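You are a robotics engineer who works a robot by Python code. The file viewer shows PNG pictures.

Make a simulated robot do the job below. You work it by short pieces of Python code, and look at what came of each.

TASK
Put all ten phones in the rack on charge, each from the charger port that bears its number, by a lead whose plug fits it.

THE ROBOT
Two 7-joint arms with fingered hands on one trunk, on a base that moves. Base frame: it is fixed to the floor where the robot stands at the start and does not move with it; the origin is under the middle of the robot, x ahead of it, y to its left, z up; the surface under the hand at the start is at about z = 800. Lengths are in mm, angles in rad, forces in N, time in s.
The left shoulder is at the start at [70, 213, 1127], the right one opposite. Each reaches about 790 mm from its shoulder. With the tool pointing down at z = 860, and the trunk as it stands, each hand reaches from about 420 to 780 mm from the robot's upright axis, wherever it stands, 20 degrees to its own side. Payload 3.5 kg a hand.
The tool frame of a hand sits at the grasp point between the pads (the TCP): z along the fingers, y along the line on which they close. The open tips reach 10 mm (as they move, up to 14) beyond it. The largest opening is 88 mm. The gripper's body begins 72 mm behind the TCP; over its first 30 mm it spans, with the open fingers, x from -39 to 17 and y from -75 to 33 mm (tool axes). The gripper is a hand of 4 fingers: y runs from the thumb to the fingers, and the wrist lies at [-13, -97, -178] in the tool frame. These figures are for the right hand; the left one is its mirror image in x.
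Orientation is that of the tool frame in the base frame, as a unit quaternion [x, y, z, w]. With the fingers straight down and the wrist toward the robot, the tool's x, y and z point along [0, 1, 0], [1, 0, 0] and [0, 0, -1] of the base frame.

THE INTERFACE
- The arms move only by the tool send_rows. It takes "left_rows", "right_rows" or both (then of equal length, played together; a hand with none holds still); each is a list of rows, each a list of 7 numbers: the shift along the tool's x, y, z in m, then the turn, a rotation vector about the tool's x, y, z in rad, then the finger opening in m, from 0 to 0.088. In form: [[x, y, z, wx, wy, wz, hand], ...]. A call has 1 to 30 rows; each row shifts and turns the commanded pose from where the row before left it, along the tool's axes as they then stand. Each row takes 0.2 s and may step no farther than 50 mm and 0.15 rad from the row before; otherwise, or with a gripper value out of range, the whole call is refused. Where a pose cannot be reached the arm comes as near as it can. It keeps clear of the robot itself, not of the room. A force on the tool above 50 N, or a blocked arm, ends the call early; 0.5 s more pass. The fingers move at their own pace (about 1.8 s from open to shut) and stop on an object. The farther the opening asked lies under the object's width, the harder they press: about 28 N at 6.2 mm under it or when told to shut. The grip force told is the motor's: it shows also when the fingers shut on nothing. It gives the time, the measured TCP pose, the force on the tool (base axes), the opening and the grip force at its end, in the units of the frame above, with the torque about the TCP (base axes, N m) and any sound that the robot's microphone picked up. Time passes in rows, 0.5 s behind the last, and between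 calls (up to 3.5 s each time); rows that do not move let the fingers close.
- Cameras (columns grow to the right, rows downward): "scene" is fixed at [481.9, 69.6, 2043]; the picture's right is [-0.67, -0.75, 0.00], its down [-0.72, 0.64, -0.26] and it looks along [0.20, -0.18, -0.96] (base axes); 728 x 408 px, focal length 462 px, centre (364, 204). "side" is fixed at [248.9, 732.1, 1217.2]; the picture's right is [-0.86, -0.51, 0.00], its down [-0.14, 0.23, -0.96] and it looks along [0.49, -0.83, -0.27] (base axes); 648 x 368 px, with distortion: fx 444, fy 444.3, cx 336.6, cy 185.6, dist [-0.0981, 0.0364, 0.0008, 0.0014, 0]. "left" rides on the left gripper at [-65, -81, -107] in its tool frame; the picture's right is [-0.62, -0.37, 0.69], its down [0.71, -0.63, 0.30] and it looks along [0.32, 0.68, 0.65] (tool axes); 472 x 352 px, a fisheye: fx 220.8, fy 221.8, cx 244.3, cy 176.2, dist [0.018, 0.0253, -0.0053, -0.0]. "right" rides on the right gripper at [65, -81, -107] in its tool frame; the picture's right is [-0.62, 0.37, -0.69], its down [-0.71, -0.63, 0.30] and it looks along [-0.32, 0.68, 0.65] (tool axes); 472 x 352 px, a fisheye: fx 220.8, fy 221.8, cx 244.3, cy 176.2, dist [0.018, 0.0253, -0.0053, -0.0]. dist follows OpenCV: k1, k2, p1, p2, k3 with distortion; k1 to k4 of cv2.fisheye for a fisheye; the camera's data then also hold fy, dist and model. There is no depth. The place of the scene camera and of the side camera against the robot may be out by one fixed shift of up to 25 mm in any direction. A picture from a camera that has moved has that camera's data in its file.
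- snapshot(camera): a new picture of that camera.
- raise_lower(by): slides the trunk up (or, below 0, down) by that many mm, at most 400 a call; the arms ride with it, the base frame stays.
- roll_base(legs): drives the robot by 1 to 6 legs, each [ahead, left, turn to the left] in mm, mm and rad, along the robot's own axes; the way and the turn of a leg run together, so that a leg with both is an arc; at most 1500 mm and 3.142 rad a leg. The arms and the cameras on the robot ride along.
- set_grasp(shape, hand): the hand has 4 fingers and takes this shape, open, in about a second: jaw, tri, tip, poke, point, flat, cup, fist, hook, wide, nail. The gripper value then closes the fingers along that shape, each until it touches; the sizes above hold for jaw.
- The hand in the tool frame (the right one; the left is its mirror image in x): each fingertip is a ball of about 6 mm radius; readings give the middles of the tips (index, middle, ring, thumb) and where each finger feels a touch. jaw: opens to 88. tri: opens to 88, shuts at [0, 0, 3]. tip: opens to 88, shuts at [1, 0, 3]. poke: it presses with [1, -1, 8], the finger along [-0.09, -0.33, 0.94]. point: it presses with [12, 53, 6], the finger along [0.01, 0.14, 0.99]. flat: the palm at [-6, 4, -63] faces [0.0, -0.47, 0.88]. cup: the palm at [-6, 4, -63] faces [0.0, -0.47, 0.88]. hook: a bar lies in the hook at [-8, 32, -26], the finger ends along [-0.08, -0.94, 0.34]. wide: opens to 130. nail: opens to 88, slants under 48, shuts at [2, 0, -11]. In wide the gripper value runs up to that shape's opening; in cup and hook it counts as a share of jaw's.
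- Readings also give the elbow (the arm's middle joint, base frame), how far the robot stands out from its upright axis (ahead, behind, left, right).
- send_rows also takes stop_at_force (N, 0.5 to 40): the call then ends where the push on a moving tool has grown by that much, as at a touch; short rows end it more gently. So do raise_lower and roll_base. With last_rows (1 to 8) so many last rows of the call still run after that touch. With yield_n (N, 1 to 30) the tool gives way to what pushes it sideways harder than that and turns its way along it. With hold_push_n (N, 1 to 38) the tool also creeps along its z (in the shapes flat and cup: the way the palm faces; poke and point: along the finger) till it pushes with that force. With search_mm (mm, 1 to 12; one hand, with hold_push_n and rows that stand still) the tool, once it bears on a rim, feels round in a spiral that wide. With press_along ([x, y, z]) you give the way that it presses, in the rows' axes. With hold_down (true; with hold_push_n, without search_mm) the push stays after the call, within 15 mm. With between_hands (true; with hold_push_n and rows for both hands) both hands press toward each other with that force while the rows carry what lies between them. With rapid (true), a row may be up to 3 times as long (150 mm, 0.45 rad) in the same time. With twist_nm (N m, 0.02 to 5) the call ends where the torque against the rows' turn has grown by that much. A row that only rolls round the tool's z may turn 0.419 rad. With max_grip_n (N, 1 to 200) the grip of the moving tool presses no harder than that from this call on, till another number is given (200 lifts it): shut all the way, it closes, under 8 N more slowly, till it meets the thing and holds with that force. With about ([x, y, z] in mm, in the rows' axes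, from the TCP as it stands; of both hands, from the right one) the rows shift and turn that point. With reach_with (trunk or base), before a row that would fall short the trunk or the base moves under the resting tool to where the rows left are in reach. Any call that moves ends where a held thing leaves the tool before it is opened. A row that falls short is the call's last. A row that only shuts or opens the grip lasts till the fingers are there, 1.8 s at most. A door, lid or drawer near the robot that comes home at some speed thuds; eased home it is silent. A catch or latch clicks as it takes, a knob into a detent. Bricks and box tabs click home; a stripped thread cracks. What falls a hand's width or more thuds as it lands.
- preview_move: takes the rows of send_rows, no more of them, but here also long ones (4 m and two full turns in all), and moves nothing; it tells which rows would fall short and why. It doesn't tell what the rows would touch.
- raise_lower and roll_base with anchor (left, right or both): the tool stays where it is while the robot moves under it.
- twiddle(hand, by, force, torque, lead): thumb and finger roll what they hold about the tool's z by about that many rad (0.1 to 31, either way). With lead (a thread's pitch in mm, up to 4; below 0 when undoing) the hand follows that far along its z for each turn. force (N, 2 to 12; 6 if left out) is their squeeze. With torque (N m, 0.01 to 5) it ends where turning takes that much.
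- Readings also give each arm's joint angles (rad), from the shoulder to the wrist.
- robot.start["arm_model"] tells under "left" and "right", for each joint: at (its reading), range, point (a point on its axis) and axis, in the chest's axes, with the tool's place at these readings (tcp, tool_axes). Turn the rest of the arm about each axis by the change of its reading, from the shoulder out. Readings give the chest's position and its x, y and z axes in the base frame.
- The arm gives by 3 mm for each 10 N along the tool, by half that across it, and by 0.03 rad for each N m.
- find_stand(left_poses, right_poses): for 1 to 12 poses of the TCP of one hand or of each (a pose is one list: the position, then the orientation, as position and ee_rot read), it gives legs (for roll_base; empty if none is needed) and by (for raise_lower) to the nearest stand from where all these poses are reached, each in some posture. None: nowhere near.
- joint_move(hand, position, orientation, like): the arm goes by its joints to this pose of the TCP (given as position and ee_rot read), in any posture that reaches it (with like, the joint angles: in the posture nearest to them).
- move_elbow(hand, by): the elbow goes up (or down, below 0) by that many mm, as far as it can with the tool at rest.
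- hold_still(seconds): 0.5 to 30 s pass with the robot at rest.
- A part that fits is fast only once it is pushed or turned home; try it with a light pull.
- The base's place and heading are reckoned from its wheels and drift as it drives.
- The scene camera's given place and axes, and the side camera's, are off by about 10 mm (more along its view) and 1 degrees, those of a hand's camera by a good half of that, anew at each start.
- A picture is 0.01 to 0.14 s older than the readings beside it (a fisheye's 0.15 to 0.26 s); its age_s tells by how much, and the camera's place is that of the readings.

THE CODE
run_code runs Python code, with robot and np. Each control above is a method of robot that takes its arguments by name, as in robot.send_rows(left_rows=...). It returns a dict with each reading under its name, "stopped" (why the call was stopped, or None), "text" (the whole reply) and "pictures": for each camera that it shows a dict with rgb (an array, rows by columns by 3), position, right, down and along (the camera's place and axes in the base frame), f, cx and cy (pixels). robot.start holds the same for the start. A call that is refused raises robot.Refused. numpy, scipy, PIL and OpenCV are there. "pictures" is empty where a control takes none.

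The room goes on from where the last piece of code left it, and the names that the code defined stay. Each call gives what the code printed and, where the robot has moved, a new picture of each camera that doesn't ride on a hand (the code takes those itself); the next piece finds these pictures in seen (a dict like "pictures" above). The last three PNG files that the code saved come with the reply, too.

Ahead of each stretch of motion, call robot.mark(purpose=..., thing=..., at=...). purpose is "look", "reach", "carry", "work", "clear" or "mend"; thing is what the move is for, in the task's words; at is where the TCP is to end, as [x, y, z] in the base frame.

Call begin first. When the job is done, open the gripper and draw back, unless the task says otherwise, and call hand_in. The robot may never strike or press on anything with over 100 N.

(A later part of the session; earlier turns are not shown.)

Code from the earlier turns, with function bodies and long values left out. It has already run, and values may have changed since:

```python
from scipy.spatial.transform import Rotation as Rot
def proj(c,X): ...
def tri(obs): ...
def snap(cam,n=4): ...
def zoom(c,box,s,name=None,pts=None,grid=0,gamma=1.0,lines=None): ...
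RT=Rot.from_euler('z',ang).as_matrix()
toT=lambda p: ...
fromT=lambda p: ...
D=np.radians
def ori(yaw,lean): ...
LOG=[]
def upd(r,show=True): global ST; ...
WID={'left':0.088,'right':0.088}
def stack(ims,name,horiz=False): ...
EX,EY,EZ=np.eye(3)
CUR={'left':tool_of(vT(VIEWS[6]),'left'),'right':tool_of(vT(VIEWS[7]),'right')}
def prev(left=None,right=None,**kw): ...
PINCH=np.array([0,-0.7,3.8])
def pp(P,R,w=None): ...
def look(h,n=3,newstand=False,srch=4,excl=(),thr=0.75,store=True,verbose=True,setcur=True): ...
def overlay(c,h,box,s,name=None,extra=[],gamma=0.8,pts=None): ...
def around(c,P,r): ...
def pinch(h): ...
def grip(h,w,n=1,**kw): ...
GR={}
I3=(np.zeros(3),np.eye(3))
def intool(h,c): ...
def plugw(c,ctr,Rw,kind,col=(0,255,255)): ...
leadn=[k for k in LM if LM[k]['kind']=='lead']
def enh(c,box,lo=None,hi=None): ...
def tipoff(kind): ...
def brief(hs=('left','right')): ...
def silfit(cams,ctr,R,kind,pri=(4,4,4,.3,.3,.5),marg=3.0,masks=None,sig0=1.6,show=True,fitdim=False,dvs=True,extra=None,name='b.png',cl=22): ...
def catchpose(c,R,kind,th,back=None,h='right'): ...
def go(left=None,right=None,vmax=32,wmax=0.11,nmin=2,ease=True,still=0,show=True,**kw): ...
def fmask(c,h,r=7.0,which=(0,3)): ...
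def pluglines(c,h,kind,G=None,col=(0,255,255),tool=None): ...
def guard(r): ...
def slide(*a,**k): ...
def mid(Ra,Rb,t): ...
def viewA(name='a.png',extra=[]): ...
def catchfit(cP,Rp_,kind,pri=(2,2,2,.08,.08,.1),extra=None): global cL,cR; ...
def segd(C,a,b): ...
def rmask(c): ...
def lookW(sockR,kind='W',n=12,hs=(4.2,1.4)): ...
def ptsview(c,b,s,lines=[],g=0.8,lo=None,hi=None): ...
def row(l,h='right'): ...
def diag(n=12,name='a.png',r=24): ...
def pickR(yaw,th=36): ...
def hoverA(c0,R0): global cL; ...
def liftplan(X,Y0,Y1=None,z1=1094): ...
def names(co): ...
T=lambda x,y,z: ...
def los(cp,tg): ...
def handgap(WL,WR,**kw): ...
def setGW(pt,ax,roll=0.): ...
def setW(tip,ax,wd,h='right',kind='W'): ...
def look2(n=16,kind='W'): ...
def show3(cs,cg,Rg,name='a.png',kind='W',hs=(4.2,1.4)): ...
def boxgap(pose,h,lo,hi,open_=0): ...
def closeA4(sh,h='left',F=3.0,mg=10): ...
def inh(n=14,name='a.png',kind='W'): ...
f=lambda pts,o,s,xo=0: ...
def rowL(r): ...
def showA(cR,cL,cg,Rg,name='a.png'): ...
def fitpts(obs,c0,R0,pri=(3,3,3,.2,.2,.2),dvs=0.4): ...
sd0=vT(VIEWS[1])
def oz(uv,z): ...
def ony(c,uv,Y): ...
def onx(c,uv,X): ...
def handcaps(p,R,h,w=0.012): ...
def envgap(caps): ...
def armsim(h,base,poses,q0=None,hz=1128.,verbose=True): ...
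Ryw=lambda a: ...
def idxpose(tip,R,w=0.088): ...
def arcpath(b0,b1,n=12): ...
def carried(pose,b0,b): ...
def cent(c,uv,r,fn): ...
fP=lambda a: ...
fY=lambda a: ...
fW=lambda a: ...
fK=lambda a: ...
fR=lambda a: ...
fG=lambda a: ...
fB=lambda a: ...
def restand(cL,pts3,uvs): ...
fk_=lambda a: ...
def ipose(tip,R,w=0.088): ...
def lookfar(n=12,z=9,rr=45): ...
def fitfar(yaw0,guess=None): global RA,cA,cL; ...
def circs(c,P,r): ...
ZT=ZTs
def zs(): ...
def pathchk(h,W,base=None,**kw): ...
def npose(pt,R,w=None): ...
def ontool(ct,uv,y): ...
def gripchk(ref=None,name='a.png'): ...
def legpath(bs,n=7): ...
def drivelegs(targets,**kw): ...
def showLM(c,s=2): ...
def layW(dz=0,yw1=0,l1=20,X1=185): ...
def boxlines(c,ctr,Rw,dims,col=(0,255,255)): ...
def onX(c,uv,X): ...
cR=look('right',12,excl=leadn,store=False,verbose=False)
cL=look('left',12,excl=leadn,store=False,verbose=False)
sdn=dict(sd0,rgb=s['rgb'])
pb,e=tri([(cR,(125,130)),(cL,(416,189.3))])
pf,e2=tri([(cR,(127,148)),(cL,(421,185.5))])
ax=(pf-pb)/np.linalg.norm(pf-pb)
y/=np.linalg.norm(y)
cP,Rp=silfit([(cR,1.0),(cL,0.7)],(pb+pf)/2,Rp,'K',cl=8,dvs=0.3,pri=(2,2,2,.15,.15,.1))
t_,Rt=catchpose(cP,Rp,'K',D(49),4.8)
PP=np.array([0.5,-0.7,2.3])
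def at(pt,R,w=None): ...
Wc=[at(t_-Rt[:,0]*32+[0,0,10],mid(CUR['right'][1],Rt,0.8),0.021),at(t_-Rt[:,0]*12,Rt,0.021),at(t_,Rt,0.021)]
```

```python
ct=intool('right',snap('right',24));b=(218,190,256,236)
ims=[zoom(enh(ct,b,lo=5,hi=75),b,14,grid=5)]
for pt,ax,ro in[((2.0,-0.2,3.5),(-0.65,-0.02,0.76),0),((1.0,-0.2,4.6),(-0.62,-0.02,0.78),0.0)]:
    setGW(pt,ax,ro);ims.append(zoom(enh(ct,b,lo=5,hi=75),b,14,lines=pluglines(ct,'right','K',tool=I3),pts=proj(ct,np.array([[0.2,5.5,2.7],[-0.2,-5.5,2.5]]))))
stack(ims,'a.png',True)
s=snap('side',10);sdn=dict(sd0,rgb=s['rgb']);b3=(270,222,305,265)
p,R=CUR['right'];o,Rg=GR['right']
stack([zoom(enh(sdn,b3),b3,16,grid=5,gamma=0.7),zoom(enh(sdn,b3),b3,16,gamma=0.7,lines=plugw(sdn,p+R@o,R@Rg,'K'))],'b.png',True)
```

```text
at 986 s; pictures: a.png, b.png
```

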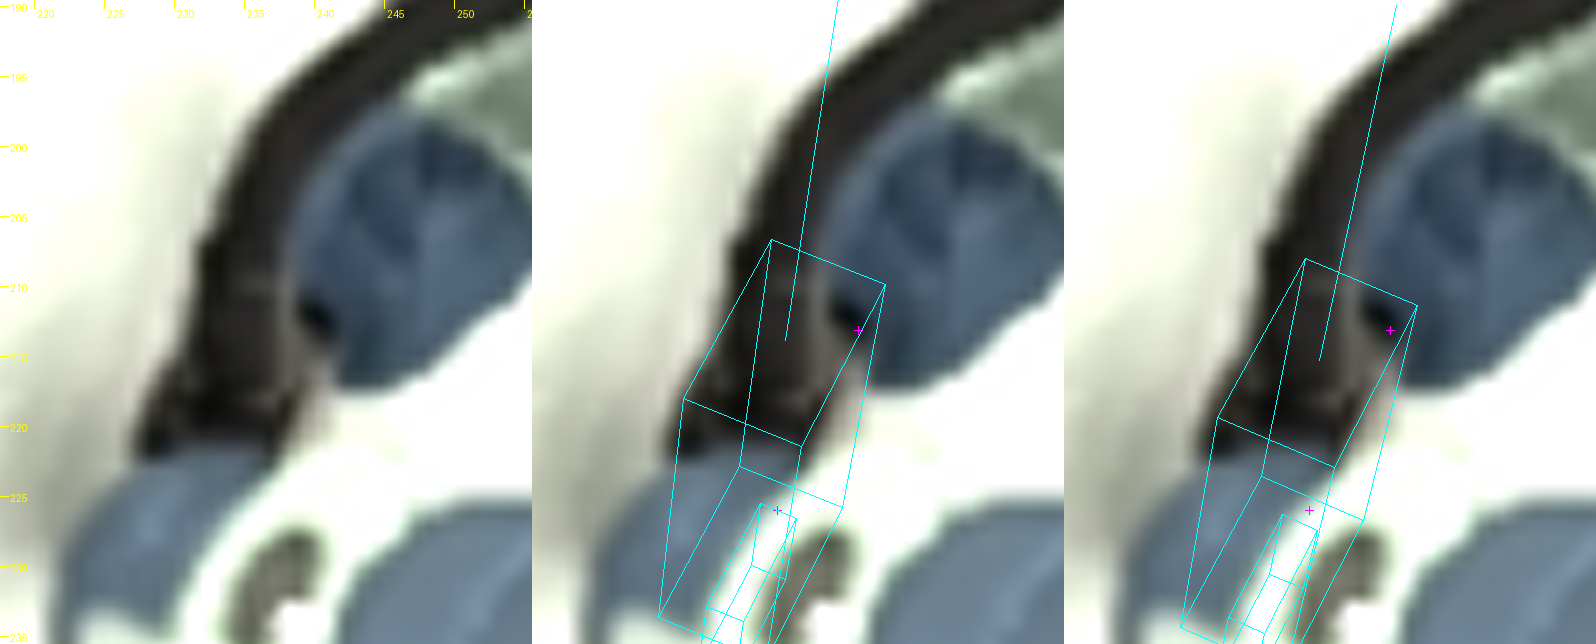

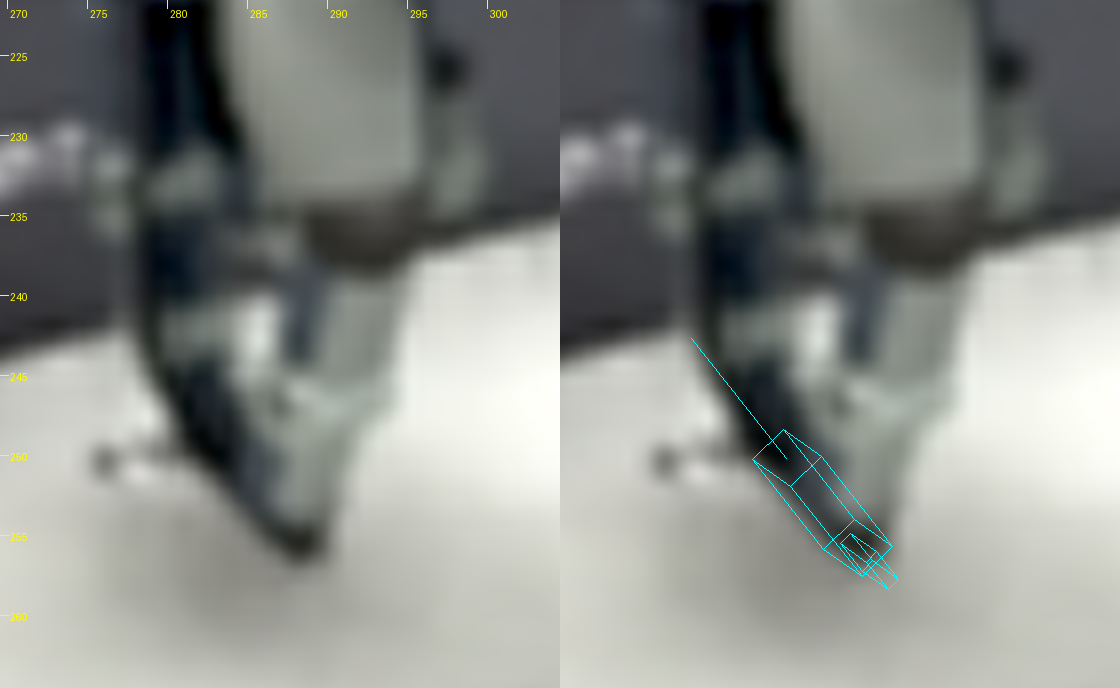

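```python
robot.mark(purpose='mend',thing='small plug of the black lead for phone 9',at=fromT(CUR['right'][0]).tolist())
ctA=ct
grip('right',0.016,n=2)
print(row(LOG[-1],'right'))
cR=look('right',12,excl=leadn,store=False)
ct=intool('right',snap('right',24));b=(218,190,256,236)
setGW((0.7,-0.8,2.5),(-0.65,-0.02,0.76))
stack([zoom(enh(ctA,b,lo=5,hi=75),b,14,grid=5),zoom(enh(ct,b,lo=5,hi=75),b,14,grid=5),zoom(enh(ct,b,lo=5,hi=75),b,14,lines=pluglines(ct,'right','K',tool=I3))],'a.png',True)
```

```text
t 988.0 stopped: None []
  right T [ 184.1 -234.4  822.1] F [0.1 0.  0. ] w 15.2 g 0.1 q [ 1.89 -0.27  0.95  1.61  0.95  0.4   0.31] 
  988.0 z  822.1 xy[793.9  16.3] F[0.1 0.  0. ] g  0.1 w 15.2 I[-0.4, 13.8, 2.7] T[-0.4, -13.9, 3.3] tcNoneNone
right n 11 inl 10 med 0.31 dv [-0.35 -2.2  -0.82] [-0.8  -1.45 -3.08] sd [0.39 0.32 0.35]
  pinch at [ 184.04 -235.09  816.89] was [ 184.35 -234.95  816.55] dR [-0.61  0.82  0.42]
at 990 s; pictures: scene, side, a.png
```

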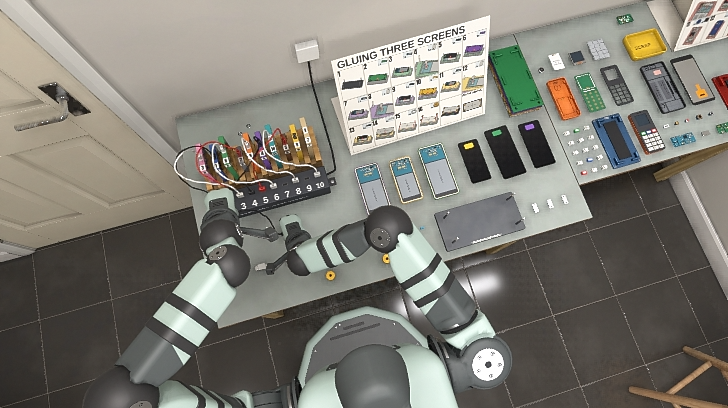

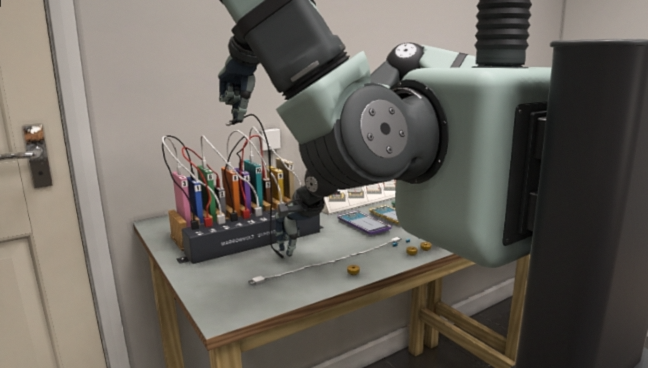

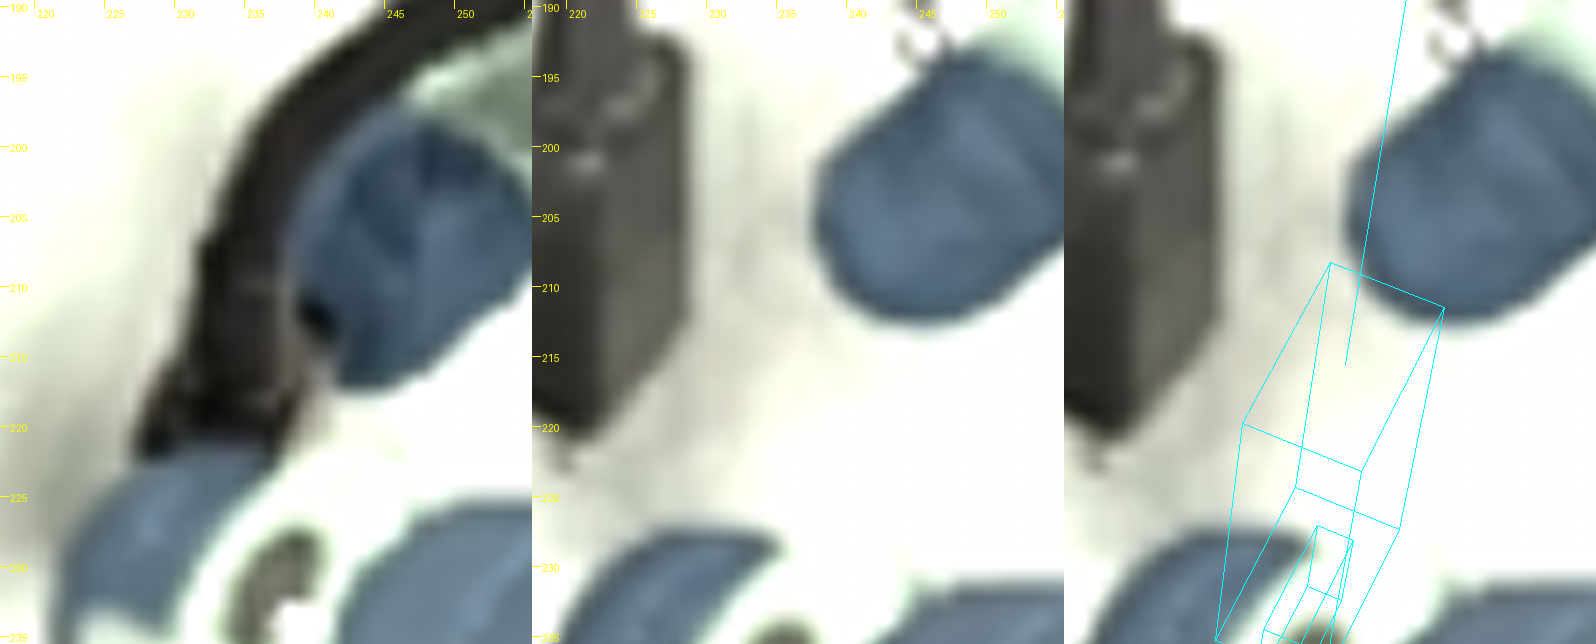

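```python
cL=look('left',12,excl=leadn,store=False,verbose=False);s=snap('side',10);sdn=dict(sd0,rgb=s['rgb'])
b1=(195,165,255,235);b2=(395,175,430,210);b3=(262,228,297,263)
stack([zoom(enh(cR,b1),b1,9,grid=10,gamma=0.7),zoom(enh(cL,b2),b2,16,grid=5,gamma=0.7),zoom(enh(sdn,b3),b3,16,grid=5,gamma=0.7)],'a.png',True)
```

```text
at 990 s; pictures: a.png
```

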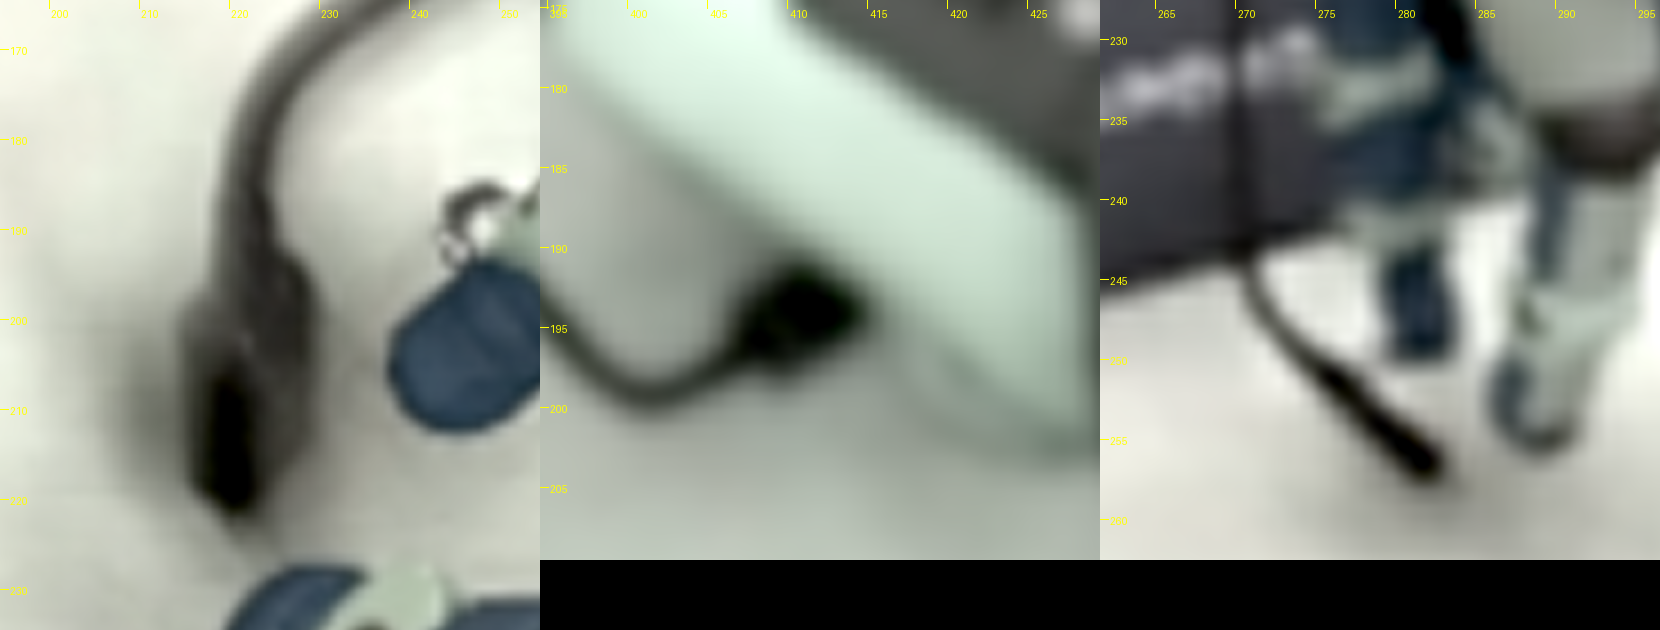

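```python
pb,e=tri([(cR,(222,197.5)),(cL,(407.5,196))]);pf,e2=tri([(cR,(222,215.5)),(cL,(412.5,193.5))]);print(pb,e,pf,e2,proj(sdn,pb),proj(sdn,pf))
ax=(pf-pb)/np.linalg.norm(pf-pb);y=EX-ax*(ax@EX);y/=np.linalg.norm(y);Rp=np.array([np.cross(y,ax),y,ax]).T;print(ax)
cP,Rp=silfit([(cR,1.0),(cL,0.5)],(pb+pf)/2,Rp,'K',cl=8,dvs=0.3,pri=(2,2,2,.15,.15,.15),extra=lambda c,R:[((c+R[:,2]*tipoff('K'))[2]-801.3)/0.3])
print('pitch',np.degrees(np.arcsin(-Rp[2,2])),'tip',cP+Rp[:,2]*tipoff('K'))
b3=(262,228,297,263)
viewA(extra=[zoom(enh(sdn,b3),b3,16,gamma=0.7,lines=plugw(sdn,cP,Rp,'K'))]);print(row(LOG[-1],'left'))
b3=(200,90,320,270);zoom(enh(sdn,b3),b3,5,grid=10,name='c.png')
```

```text
[ 187.92 -216.14  819.55] [array([-0.7, -1.9]), array([ 0.7, -0.3])] [ 185.68 -225.43  809.58] [array([-0.9, -3.3]), array([ 1.3, -0.3])] [[276.61 251.36]] [[281.2 255. ]]
[-0.16 -0.67 -0.72]
ctr [ 186.7  -223.03  813.43] axis [ 0.02 -0.63 -0.77] width dir [ 1.   -0.02  0.04] 
 q [-0.87  0.28  2.35] [-10.12   3.87   1.96] sd [0.22 0.37 0.3 ] [1.22 0.78 1.41] dim [ 5.8 10.2 19.2] px [-0.08 -0.1   0.22 -0.09] cost 58.7
pitch 50.65721793985596 tip [ 186.94 -232.92  801.37]
  988.0 z 1110.5 xy[840.3  88.8] F[ 0.   0.1 -0.1] g  6.9 w  7.9 I[-0.2, 11.0, 3.5] T[1.0, -13.0, 3.1] tc[-0.7, 7.8, 4.2][1.1, -9.3, 3.2]
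at 990 s; pictures: b.png, a.png, c.png
```

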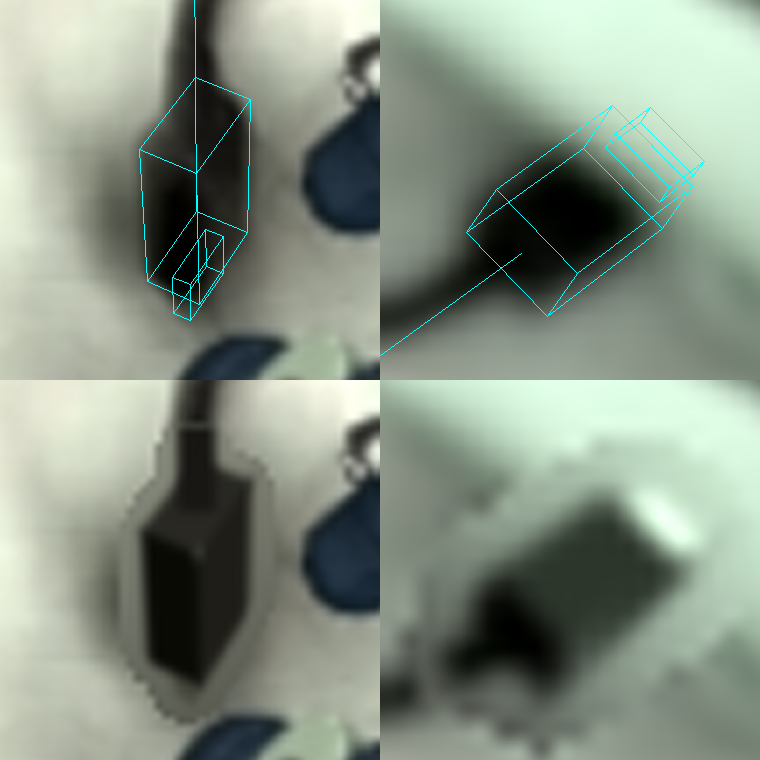

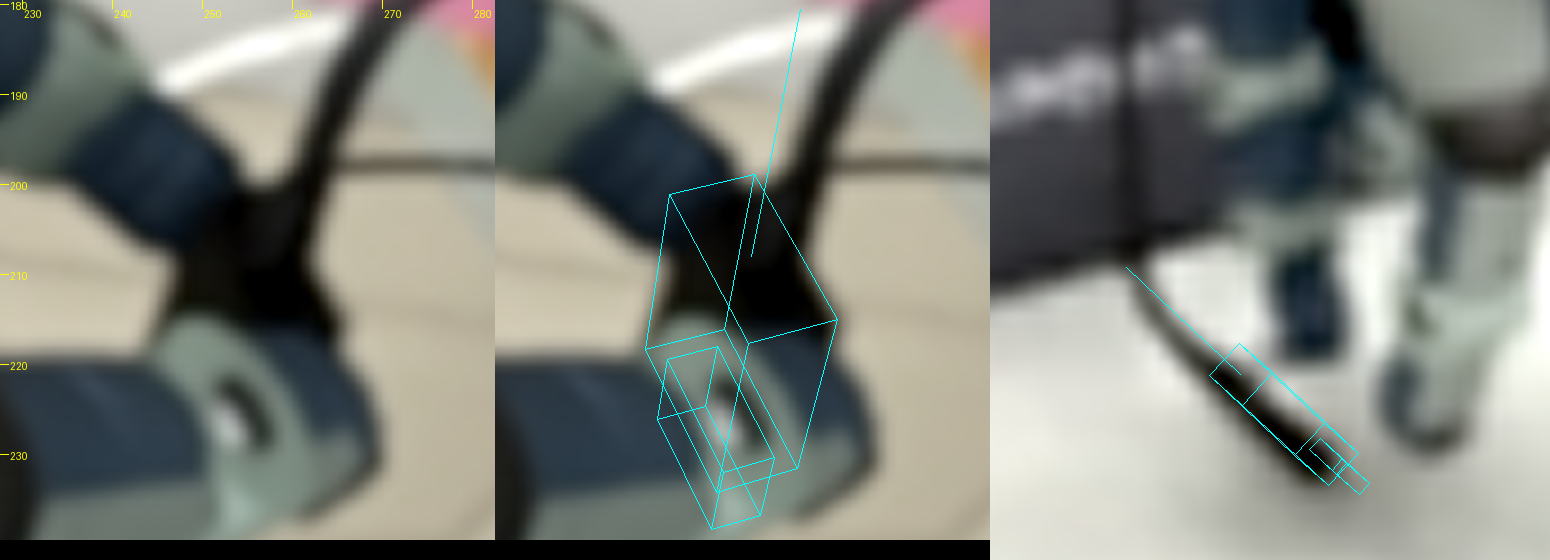

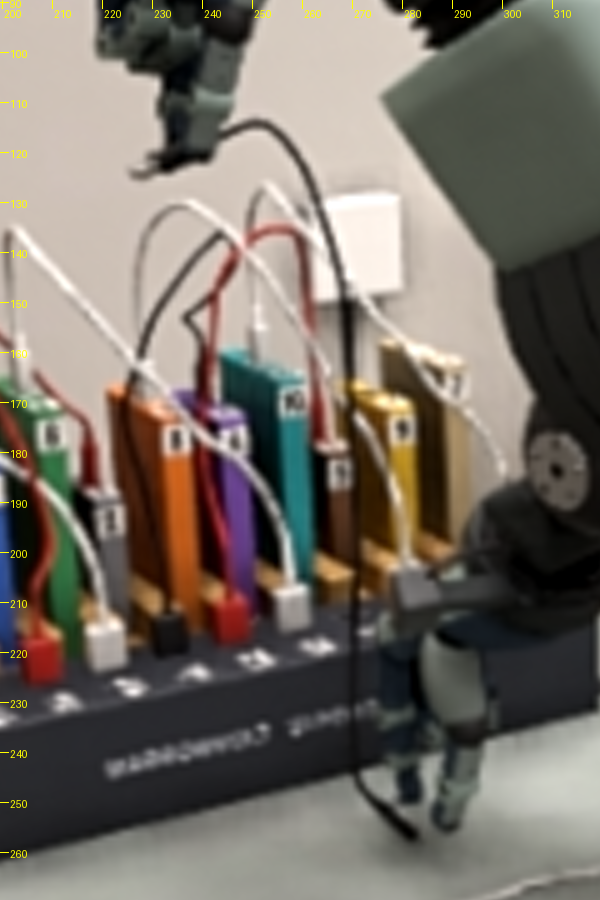

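```python
cR=look('right',12,excl=leadn,store=False,verbose=False);cL=look('left',12,excl=leadn,store=False,verbose=False)
onK=lambda c,R:[((c+R[:,2]*tipoff('K'))[2]-801.4)/0.4]
cP,Rp=silfit([(cR,1.0),(cL,0.4)],cP,Rp,'K',cl=8,dvs=0.3,pri=(2,2,2,.15,.15,.15),extra=onK,masks=[fmask(cR,'right',6.8),None])
print('pitch',np.degrees(np.arcsin(-Rp[2,2])),'tip',cP+Rp[:,2]*tipoff('K'))
p,R=CUR['right'];print('pinch point in tool',R.T@(cP-5*Rp[:,2]-p),'axis',R.T@Rp[:,2],'wdir',R.T@Rp[:,1])
b=around(cR,cP,24);stack([zoom(enh(cR,b),b,11,grid=5,gamma=0.7),overlay(enh(cR,b),'right',b,11,gamma=0.7,extra=plugw(cR,cP,Rp,'K'))],'a.png',True)
```

```text
ctr [ 186.91 -222.02  813.29] axis [ 0.02 -0.64 -0.76] width dir [ 1.   -0.04  0.06] 
 q [ 0.88  0.18 -0.53] [-0.14 -0.81  1.51] sd [0.24 0.37 0.4 ] [1.11 0.73 1.23] dim [ 5.8 10.2 19.2] px [-0.   -0.05  0.16 -0.03] cost 50.0
pitch 49.83488574362472 tip [ 187.17 -232.08  801.37]
pinch point in tool [16.1   2.99  5.28] axis [-0.71 -0.04  0.7 ] wdir [-0.09  1.   -0.03]
at 990 s; pictures: b.png, a.png
```

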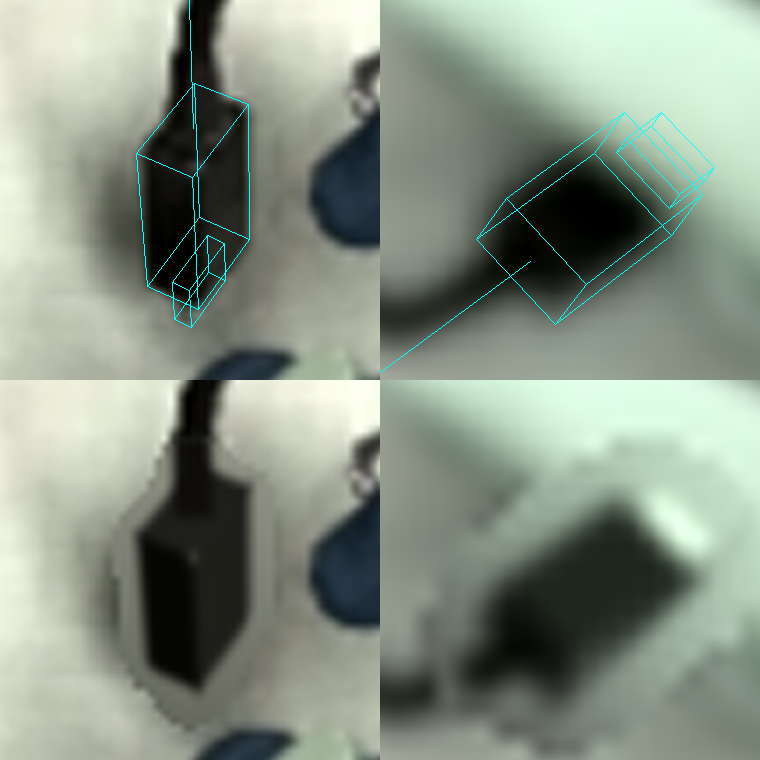

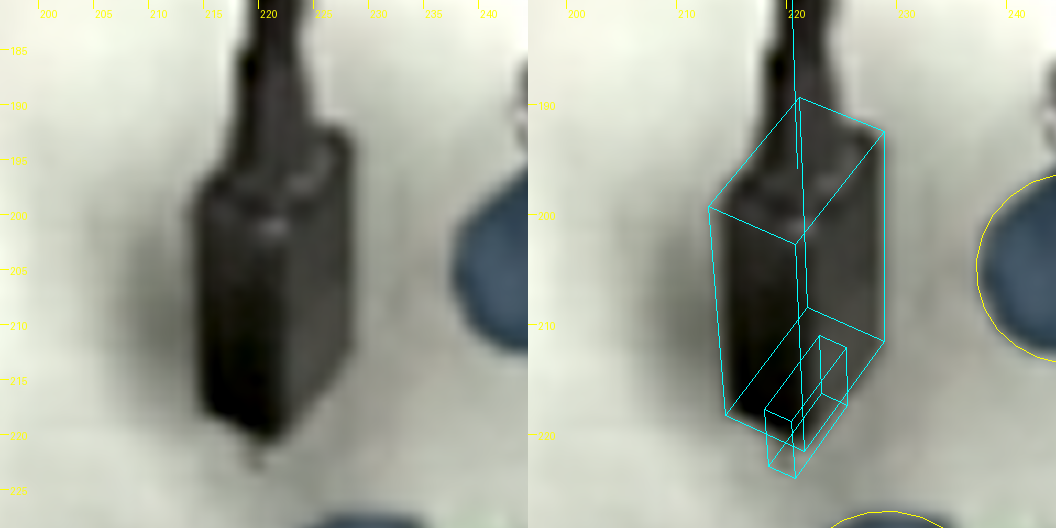

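```python
p,R=CUR['right'];pt=cP-5*Rp[:,2]-0.4*(R@np.array([0.7,0,0.7]));Rn=R@Rot.from_euler('z',D(2.5)).as_matrix();PP=np.array([0.3,-0.5,1.9])
Wc=[(at(pt,Rn)[0]-Rn[:,0]*10,Rn,0.016),at(pt,Rn,0.016)]
robot.mark(purpose='mend',thing='small plug of the black lead for phone 9',at=fromT(Wc[-1][0]).tolist())
go(right=Wc,nmin=5)
cR=look('right',14,excl=leadn,store=False,verbose=False)
c2,R2=silfit([(cR,1.0)],cP,Rp,'K',cl=8,dvs=0.02,pri=(1.5,1.5,1.5,.06,.06,.06),extra=onK,masks=[fmask(cR,'right',7.2)])
p,R=CUR['right'];print('pinch point in tool',R.T@(c2-5*R2[:,2]-p),'first',R.T@(cP-5*Rp[:,2]-p),'axis',R.T@R2[:,2],'wdir',R.T@R2[:,1],row(LOG[-1],'right'))
b=around(cR,c2,24);stack([zoom(enh(cR,b),b,11,grid=5,gamma=0.7),overlay(enh(cR,b),'right',b,11,gamma=0.7,extra=plugw(cR,c2,R2,'K'))],'a.png',True)
```

```text
t 991.2 stopped: None []
  right T [ 187.5 -218.4  820.6] F [ 0.1 -0.6  0.3] w 15.3 g 0.1 q [ 1.83 -0.3   1.02  1.52  1.04  0.41  0.29] 
ctr [ 187.34 -221.32  813.84] axis [ 0.06 -0.6  -0.8 ] width dir [ 1.   -0.01  0.09] 
 q [ 0.21  0.43 -0.86] [-2.46  3.19  0.18] sd [0.19 0.59 0.5 ] [2.65 1.24 1.69] dim [ 5.8 10.2 19.2] px [-0.  0.] cost 18.2
pinch point in tool [ 1.17 -0.52  1.57] first [ 0.62 -0.74  2.22] axis [-0.68  0.03  0.74] wdir [-0.02  1.   -0.06]   991.2 z  820.6 xy[804.4  28.9] F[ 0.1 -0.6  0.3] g  0.1 w 15.3 I[-0.4, 13.8, 2.7] T[-0.4, -13.9, 3.3] tcNoneNone
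at 991 s; pictures: scene, side, b.png, a.png
```

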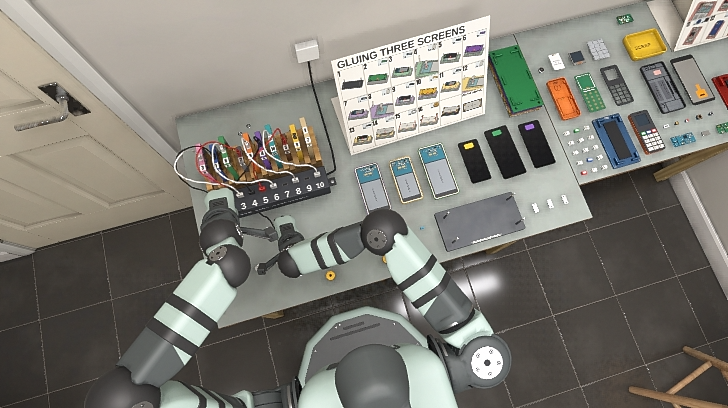

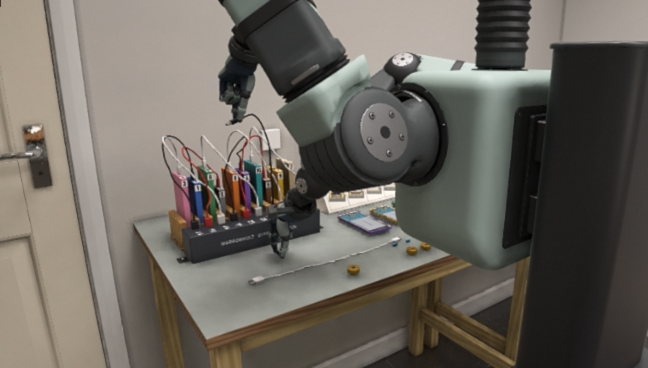

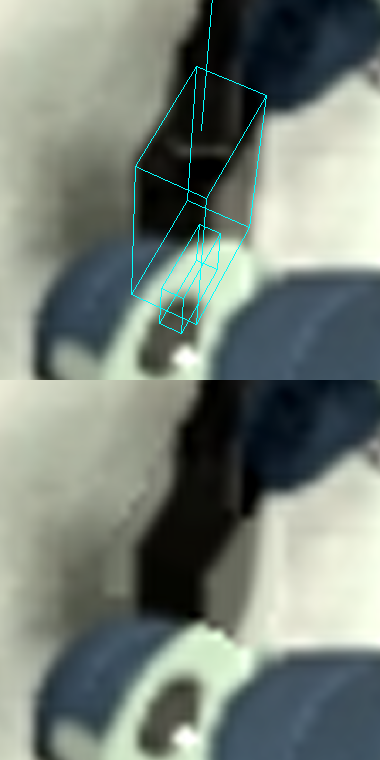

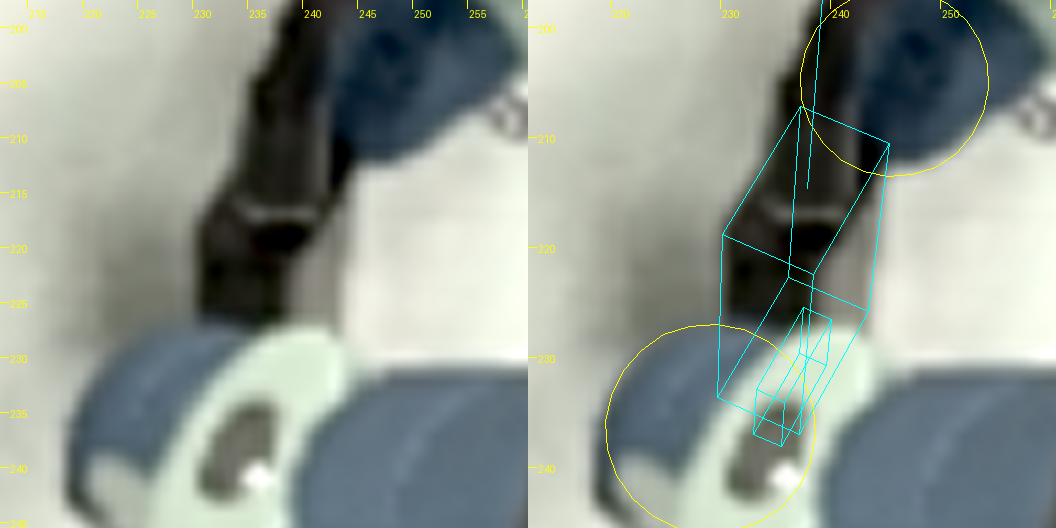

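```python
p,R=CUR['right'];d=np.array([0.55,0,0.5])
r=robot.send_rows(right_rows=[[*map(float,d/1000),0,0,0,0.016],[0,0,0,0,0,0,0.0],[0,0,0,0,0,0,0.0]],max_grip_n=6);upd(r,False);WID['right']=0.;CUR['right']=(p+R@d,R);brief(['right'])
print(row(LOG[-1],'right'))
ct=intool('right',snap('right',24));b=(218,190,256,236)
setGW((0.6,-0.6,1.2),(-0.69,0.0,0.72))
stack([zoom(enh(ctA,b,lo=5,hi=75),b,14,grid=5),zoom(enh(ct,b,lo=5,hi=75),b,14,grid=5),zoom(enh(ct,b,lo=5,hi=75),b,14,lines=pluglines(ct,'right','K',tool=I3))],'a.png',True)
```

```text
t 992.7 stopped: None []
  right T [ 187.3 -216.6  819.9] F [-0.   0.1  0.4] w 7.3 g 6.2 q [ 1.82 -0.3   1.02  1.51  1.04  0.41  0.29]  [[1.0, 6.4, 2.9], -, -, [0.2, -4.8, 1.5]]
  992.7 z  819.9 xy[805.   30.6] F[-0.   0.1  0.4] g  6.2 w  7.3 I[0.5, 9.0, 2.7] T[0.4, -10.1, 1.3] tc[1.0, 6.4, 2.9][0.2, -4.8, 1.5]
at 993 s; pictures: scene, side, a.png
```

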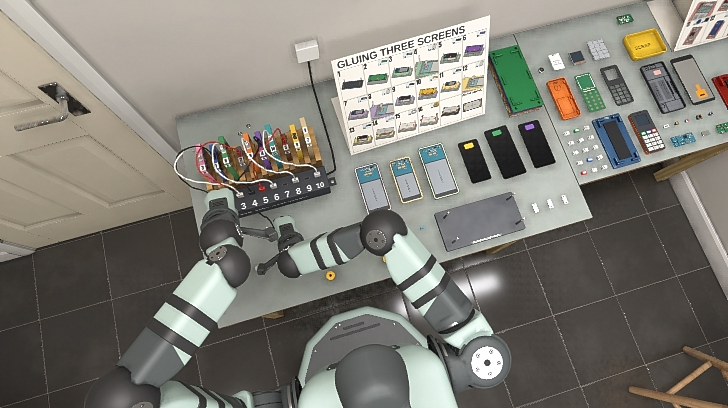

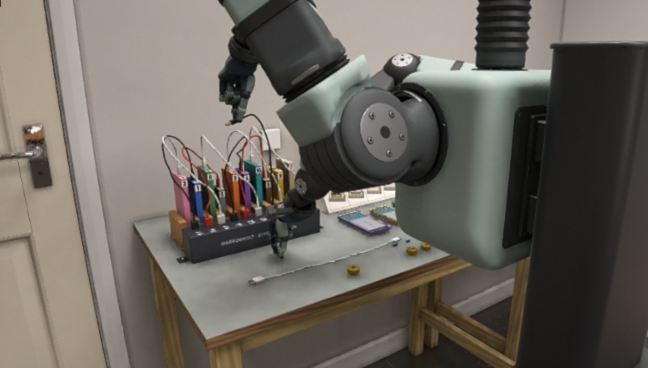

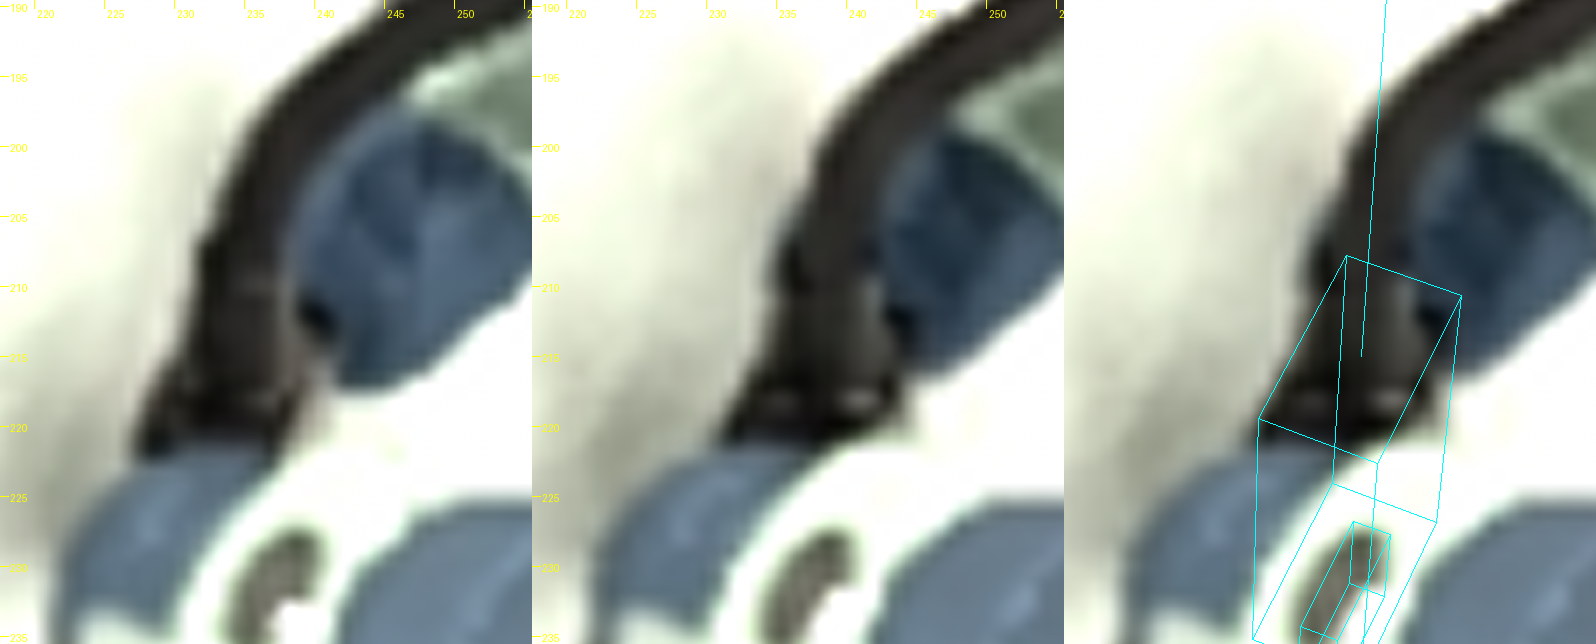

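```python
setGW((-0.2,-0.8,2.8),(-0.69,0.0,0.72))
def tiptoR(h,kind,tip,Rw,w=None):
    o,Rg=GR[h];R=Rw@Rg.T;return (np.array(tip,float)-Rw[:,2]*tipoff(kind)-R@o,R,w)
Rw6=ori(0,D(6))
E=tiptoR('right','K',[187,-250,ZT+3.0],Rw6,0.0);print(E[1][:,2],E[0]+E[1]@PINCH)
p,R=CUR['right']
WR=[pp(pinch('right')+[0,-5,9],mid(R,E[1],0.25),0.),pp(E[0]+E[1]@PINCH+[0,6,4],mid(R,E[1],0.8),0.),E]
pl=pinch('left');Rl=CUR['left'][1]
WL=[pp(pl+[0,-3,-5],Rl),pp(pl+[0,-14,-20],Rl),pp(pl+[0,-18,-25],Rl)]
print(handgap(WL,WR));prev(left=WL,right=WR);print(envgap(handcaps(*E[:2],'right',0.01)))
```

```text
[ 0.    0.76 -0.65] [ 187.1  -251.26  823.59]
[143, 146, 149, 144, 144, 147, 153, 161, 169, 174]
9 ['every row is in reach']
{'wall': (390, 5), 'fr': (570, 14), 'sign': 193, 'tab': 34, 'low': 20}
at 993 s; pictures: scene, side
```

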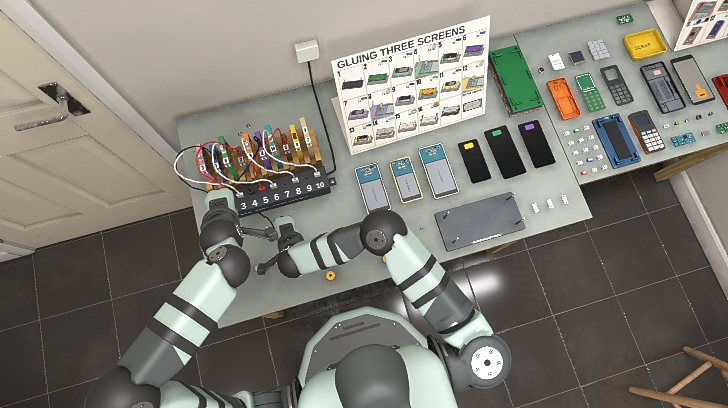

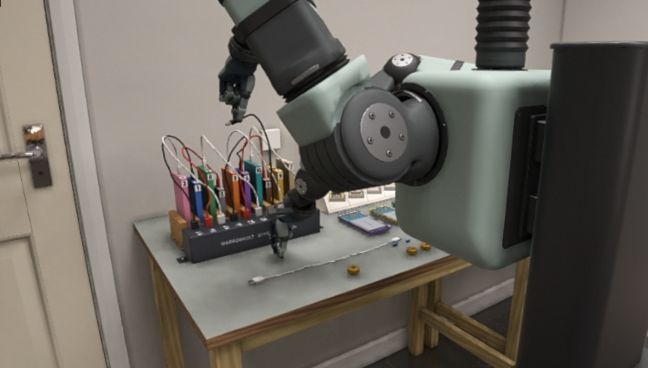

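```python
robot.mark(purpose='work',thing='small plug of the black lead for phone 9',at=fromT(E[0]).tolist())
guard(go(left=WL,right=WR))
cR=look('right',12,excl=leadn,store=False);cL=look('left',12,excl=leadn,store=False,verbose=False);s=snap('side',10);sdn=dict(sd0,rgb=s['rgb'])
p,R=CUR['right'];o,Rg=GR['right'];c_,R_=p+R@o,R@Rg;print('tip',c_+R_[:,2]*tipoff('K'))
ims=[]
for c,r_ in((cR,22),(cL,16),(sdn,16)):
    b=around(c,c_,r_);ims.append(stack([zoom(enh(c,b),b,440/(b[2]-b[0]),grid=5,gamma=0.7),zoom(enh(c,b),b,440/(b[2]-b[0]),gamma=0.7,lines=plugw(c,c_,R_,'K'))],None))
stack(ims,'a.png',True)
```

```text
t 995.8 stopped: None []
  left T [ 191.8 -166.  1084.7] F [0.2 0.5 0.4] w 7.9 g 7.4 q [ 2.74  0.43  0.8   2.05  1.01 -0.18 -0.19]  [[-0.1, 6.8, 3.3], -, -, [0.4, -8.5, 2.9]]
  right T [ 188.2 -252.   827.8] F [ 1.8  0.4 -0.6] w 7.3 g 5.8 q [ 1.66  0.28  0.77  1.88 -0.17  0.69 -0.17]  [[1.9, 5.9, 3.5], -, -, [0.8, -5.6, 2.1]]
right n 16 inl 13 med 0.33 dv [ 0.44 -1.63 -1.59] [ 0.59 -0.72 -1.52] sd [0.22 0.36 0.3 ]
  pinch at [ 187.43 -249.56  823.81] was [ 187.1  -251.26  823.59] dR [-0.08 -0.99 -5.99]
tip [ 187.36 -248.3   803.81]
at 996 s; pictures: scene, side, a.png
```

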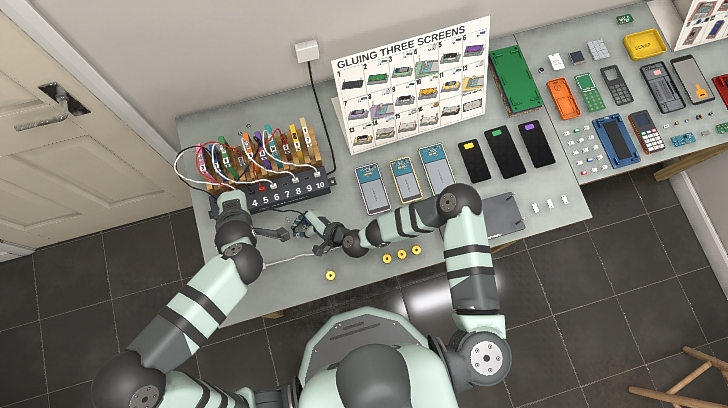

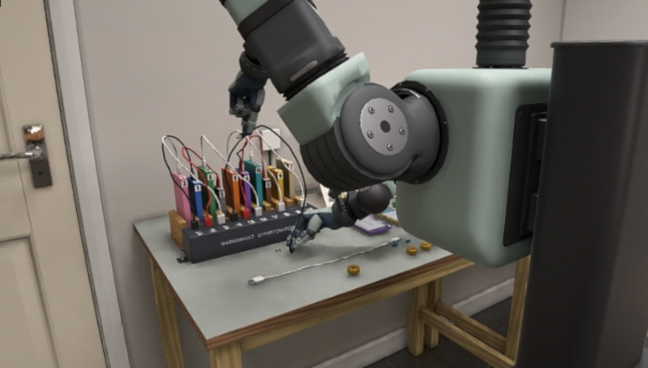

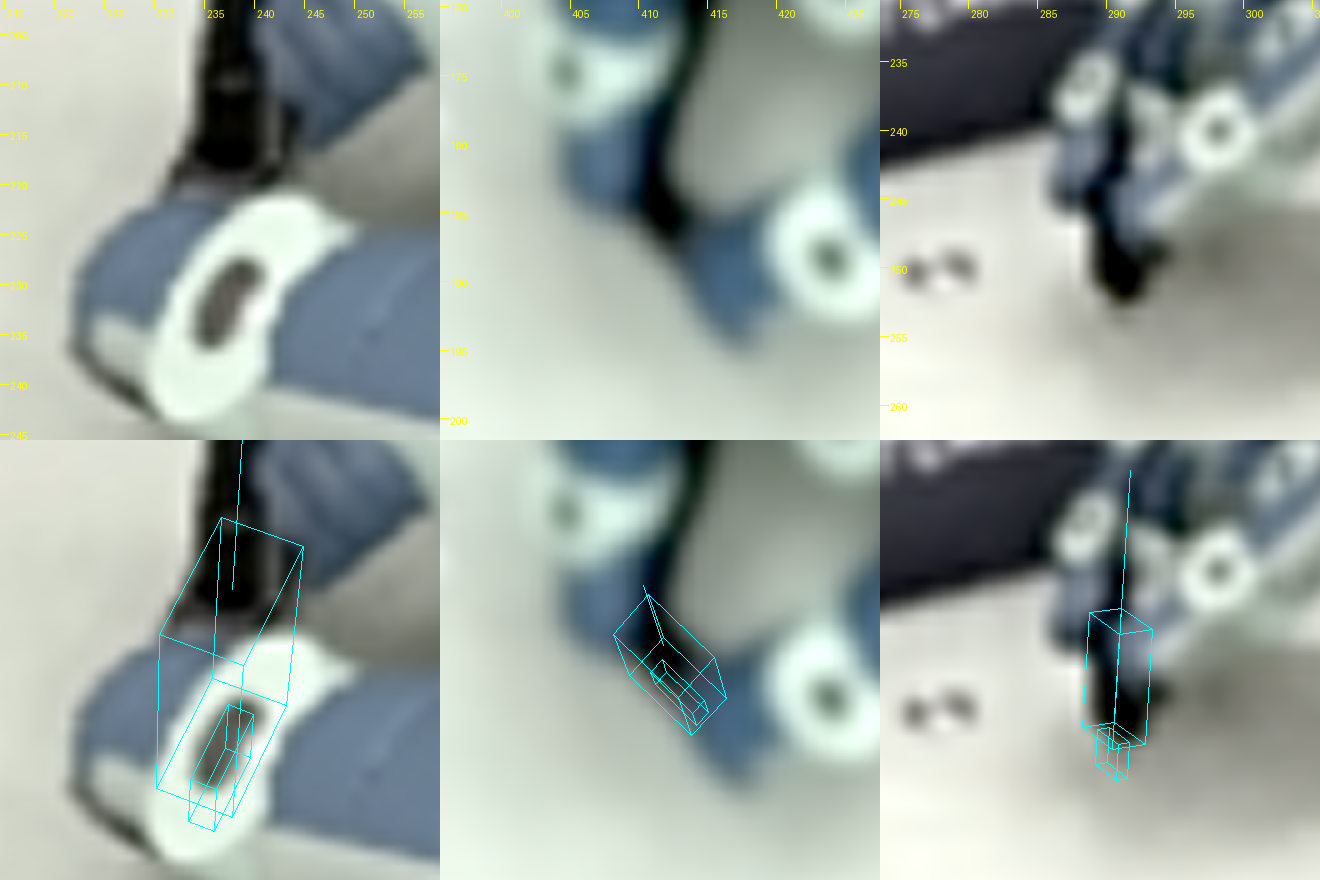

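```python
R=CUR['right'][1]
r=slide('right',2.0,[0,0,-2.0],n=2,still=4,max_grip_n=4.5)
print(row(LOG[-1],'right'))
Rn=Rot.from_rotvec(EX*D(-23)).as_matrix()@R;print(Rn[:,2])
r=slide('right',2.0,[0,-1.0,0],n=8,still=1,Rn=Rn)
print(row(LOG[-1],'right'))
cR=look('right',12,excl=leadn,store=False,verbose=False);s=snap('side',10);sdn=dict(sd0,rgb=s['rgb'])
setGW((0.2,-0.8,2.8),(-0.39,0.0,0.92))
p,R=CUR['right'];o,Rg=GR['right'];c_,R_=p+R@o,R@Rg;print('tip',c_+R_[:,2]*tipoff('K'))
ims=[]
for c,r_ in((cR,22),(sdn,16)):
    b=around(c,c_,r_);ims.append(stack([zoom(enh(c,b),b,500/(b[2]-b[0]),grid=5,gamma=0.7),zoom(enh(c,b),b,500/(b[2]-b[0]),gamma=0.7,lines=plugw(c,c_,R_,'K'))],None))
stack(ims,'a.png',True)
```

```text
t 997.3 stopped: None []
  right T [ 187.1 -251.   822.2] F [0.1 0.  0.4] w 8.3 g 4.6 q [ 1.64  0.27  0.76  1.86 -0.2   0.69 -0.19]  [[0.9, 5.0, 2.8], -, -, [-0.1, -5.5, 2.4]]
moved [-1.1  1.  -5.6] meanF [0.07 0.   0.44]
  997.3 z  822.2 xy[788.8   0.2] F[0.1 0.  0.4] g  4.6 w  8.3 I[0.5, 9.0, 2.7] T[0.4, -10.1, 1.3] tc[0.9, 5.0, 2.8][-0.1, -5.5, 2.4]
[ 0.01  0.45 -0.89]
t 999.3 stopped: None []
  right T [ 186.9 -251.3  822.5] F [-0.   0.9  1.8] w 8.2 g 4.5 q [1.8  0.07 0.93 1.84 0.57 0.65 0.21]  [[1.3, 5.4, 2.5], -, -, [1.5, -6.3, 2.1]]
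moved [-0.22 -0.23  0.3 ] meanF [-0.02  0.89  1.8 ]
  999.3 z  822.5 xy[788.5   0.1] F[-0.   0.9  1.8] g  4.5 w  8.2 I[0.5, 9.0, 2.7] T[0.4, -10.1, 1.3] tc[1.3, 5.4, 2.5][1.5, -6.3, 2.1]
tip [ 186.6  -249.61  798.57]
at 999 s; pictures: scene, side, a.png
```

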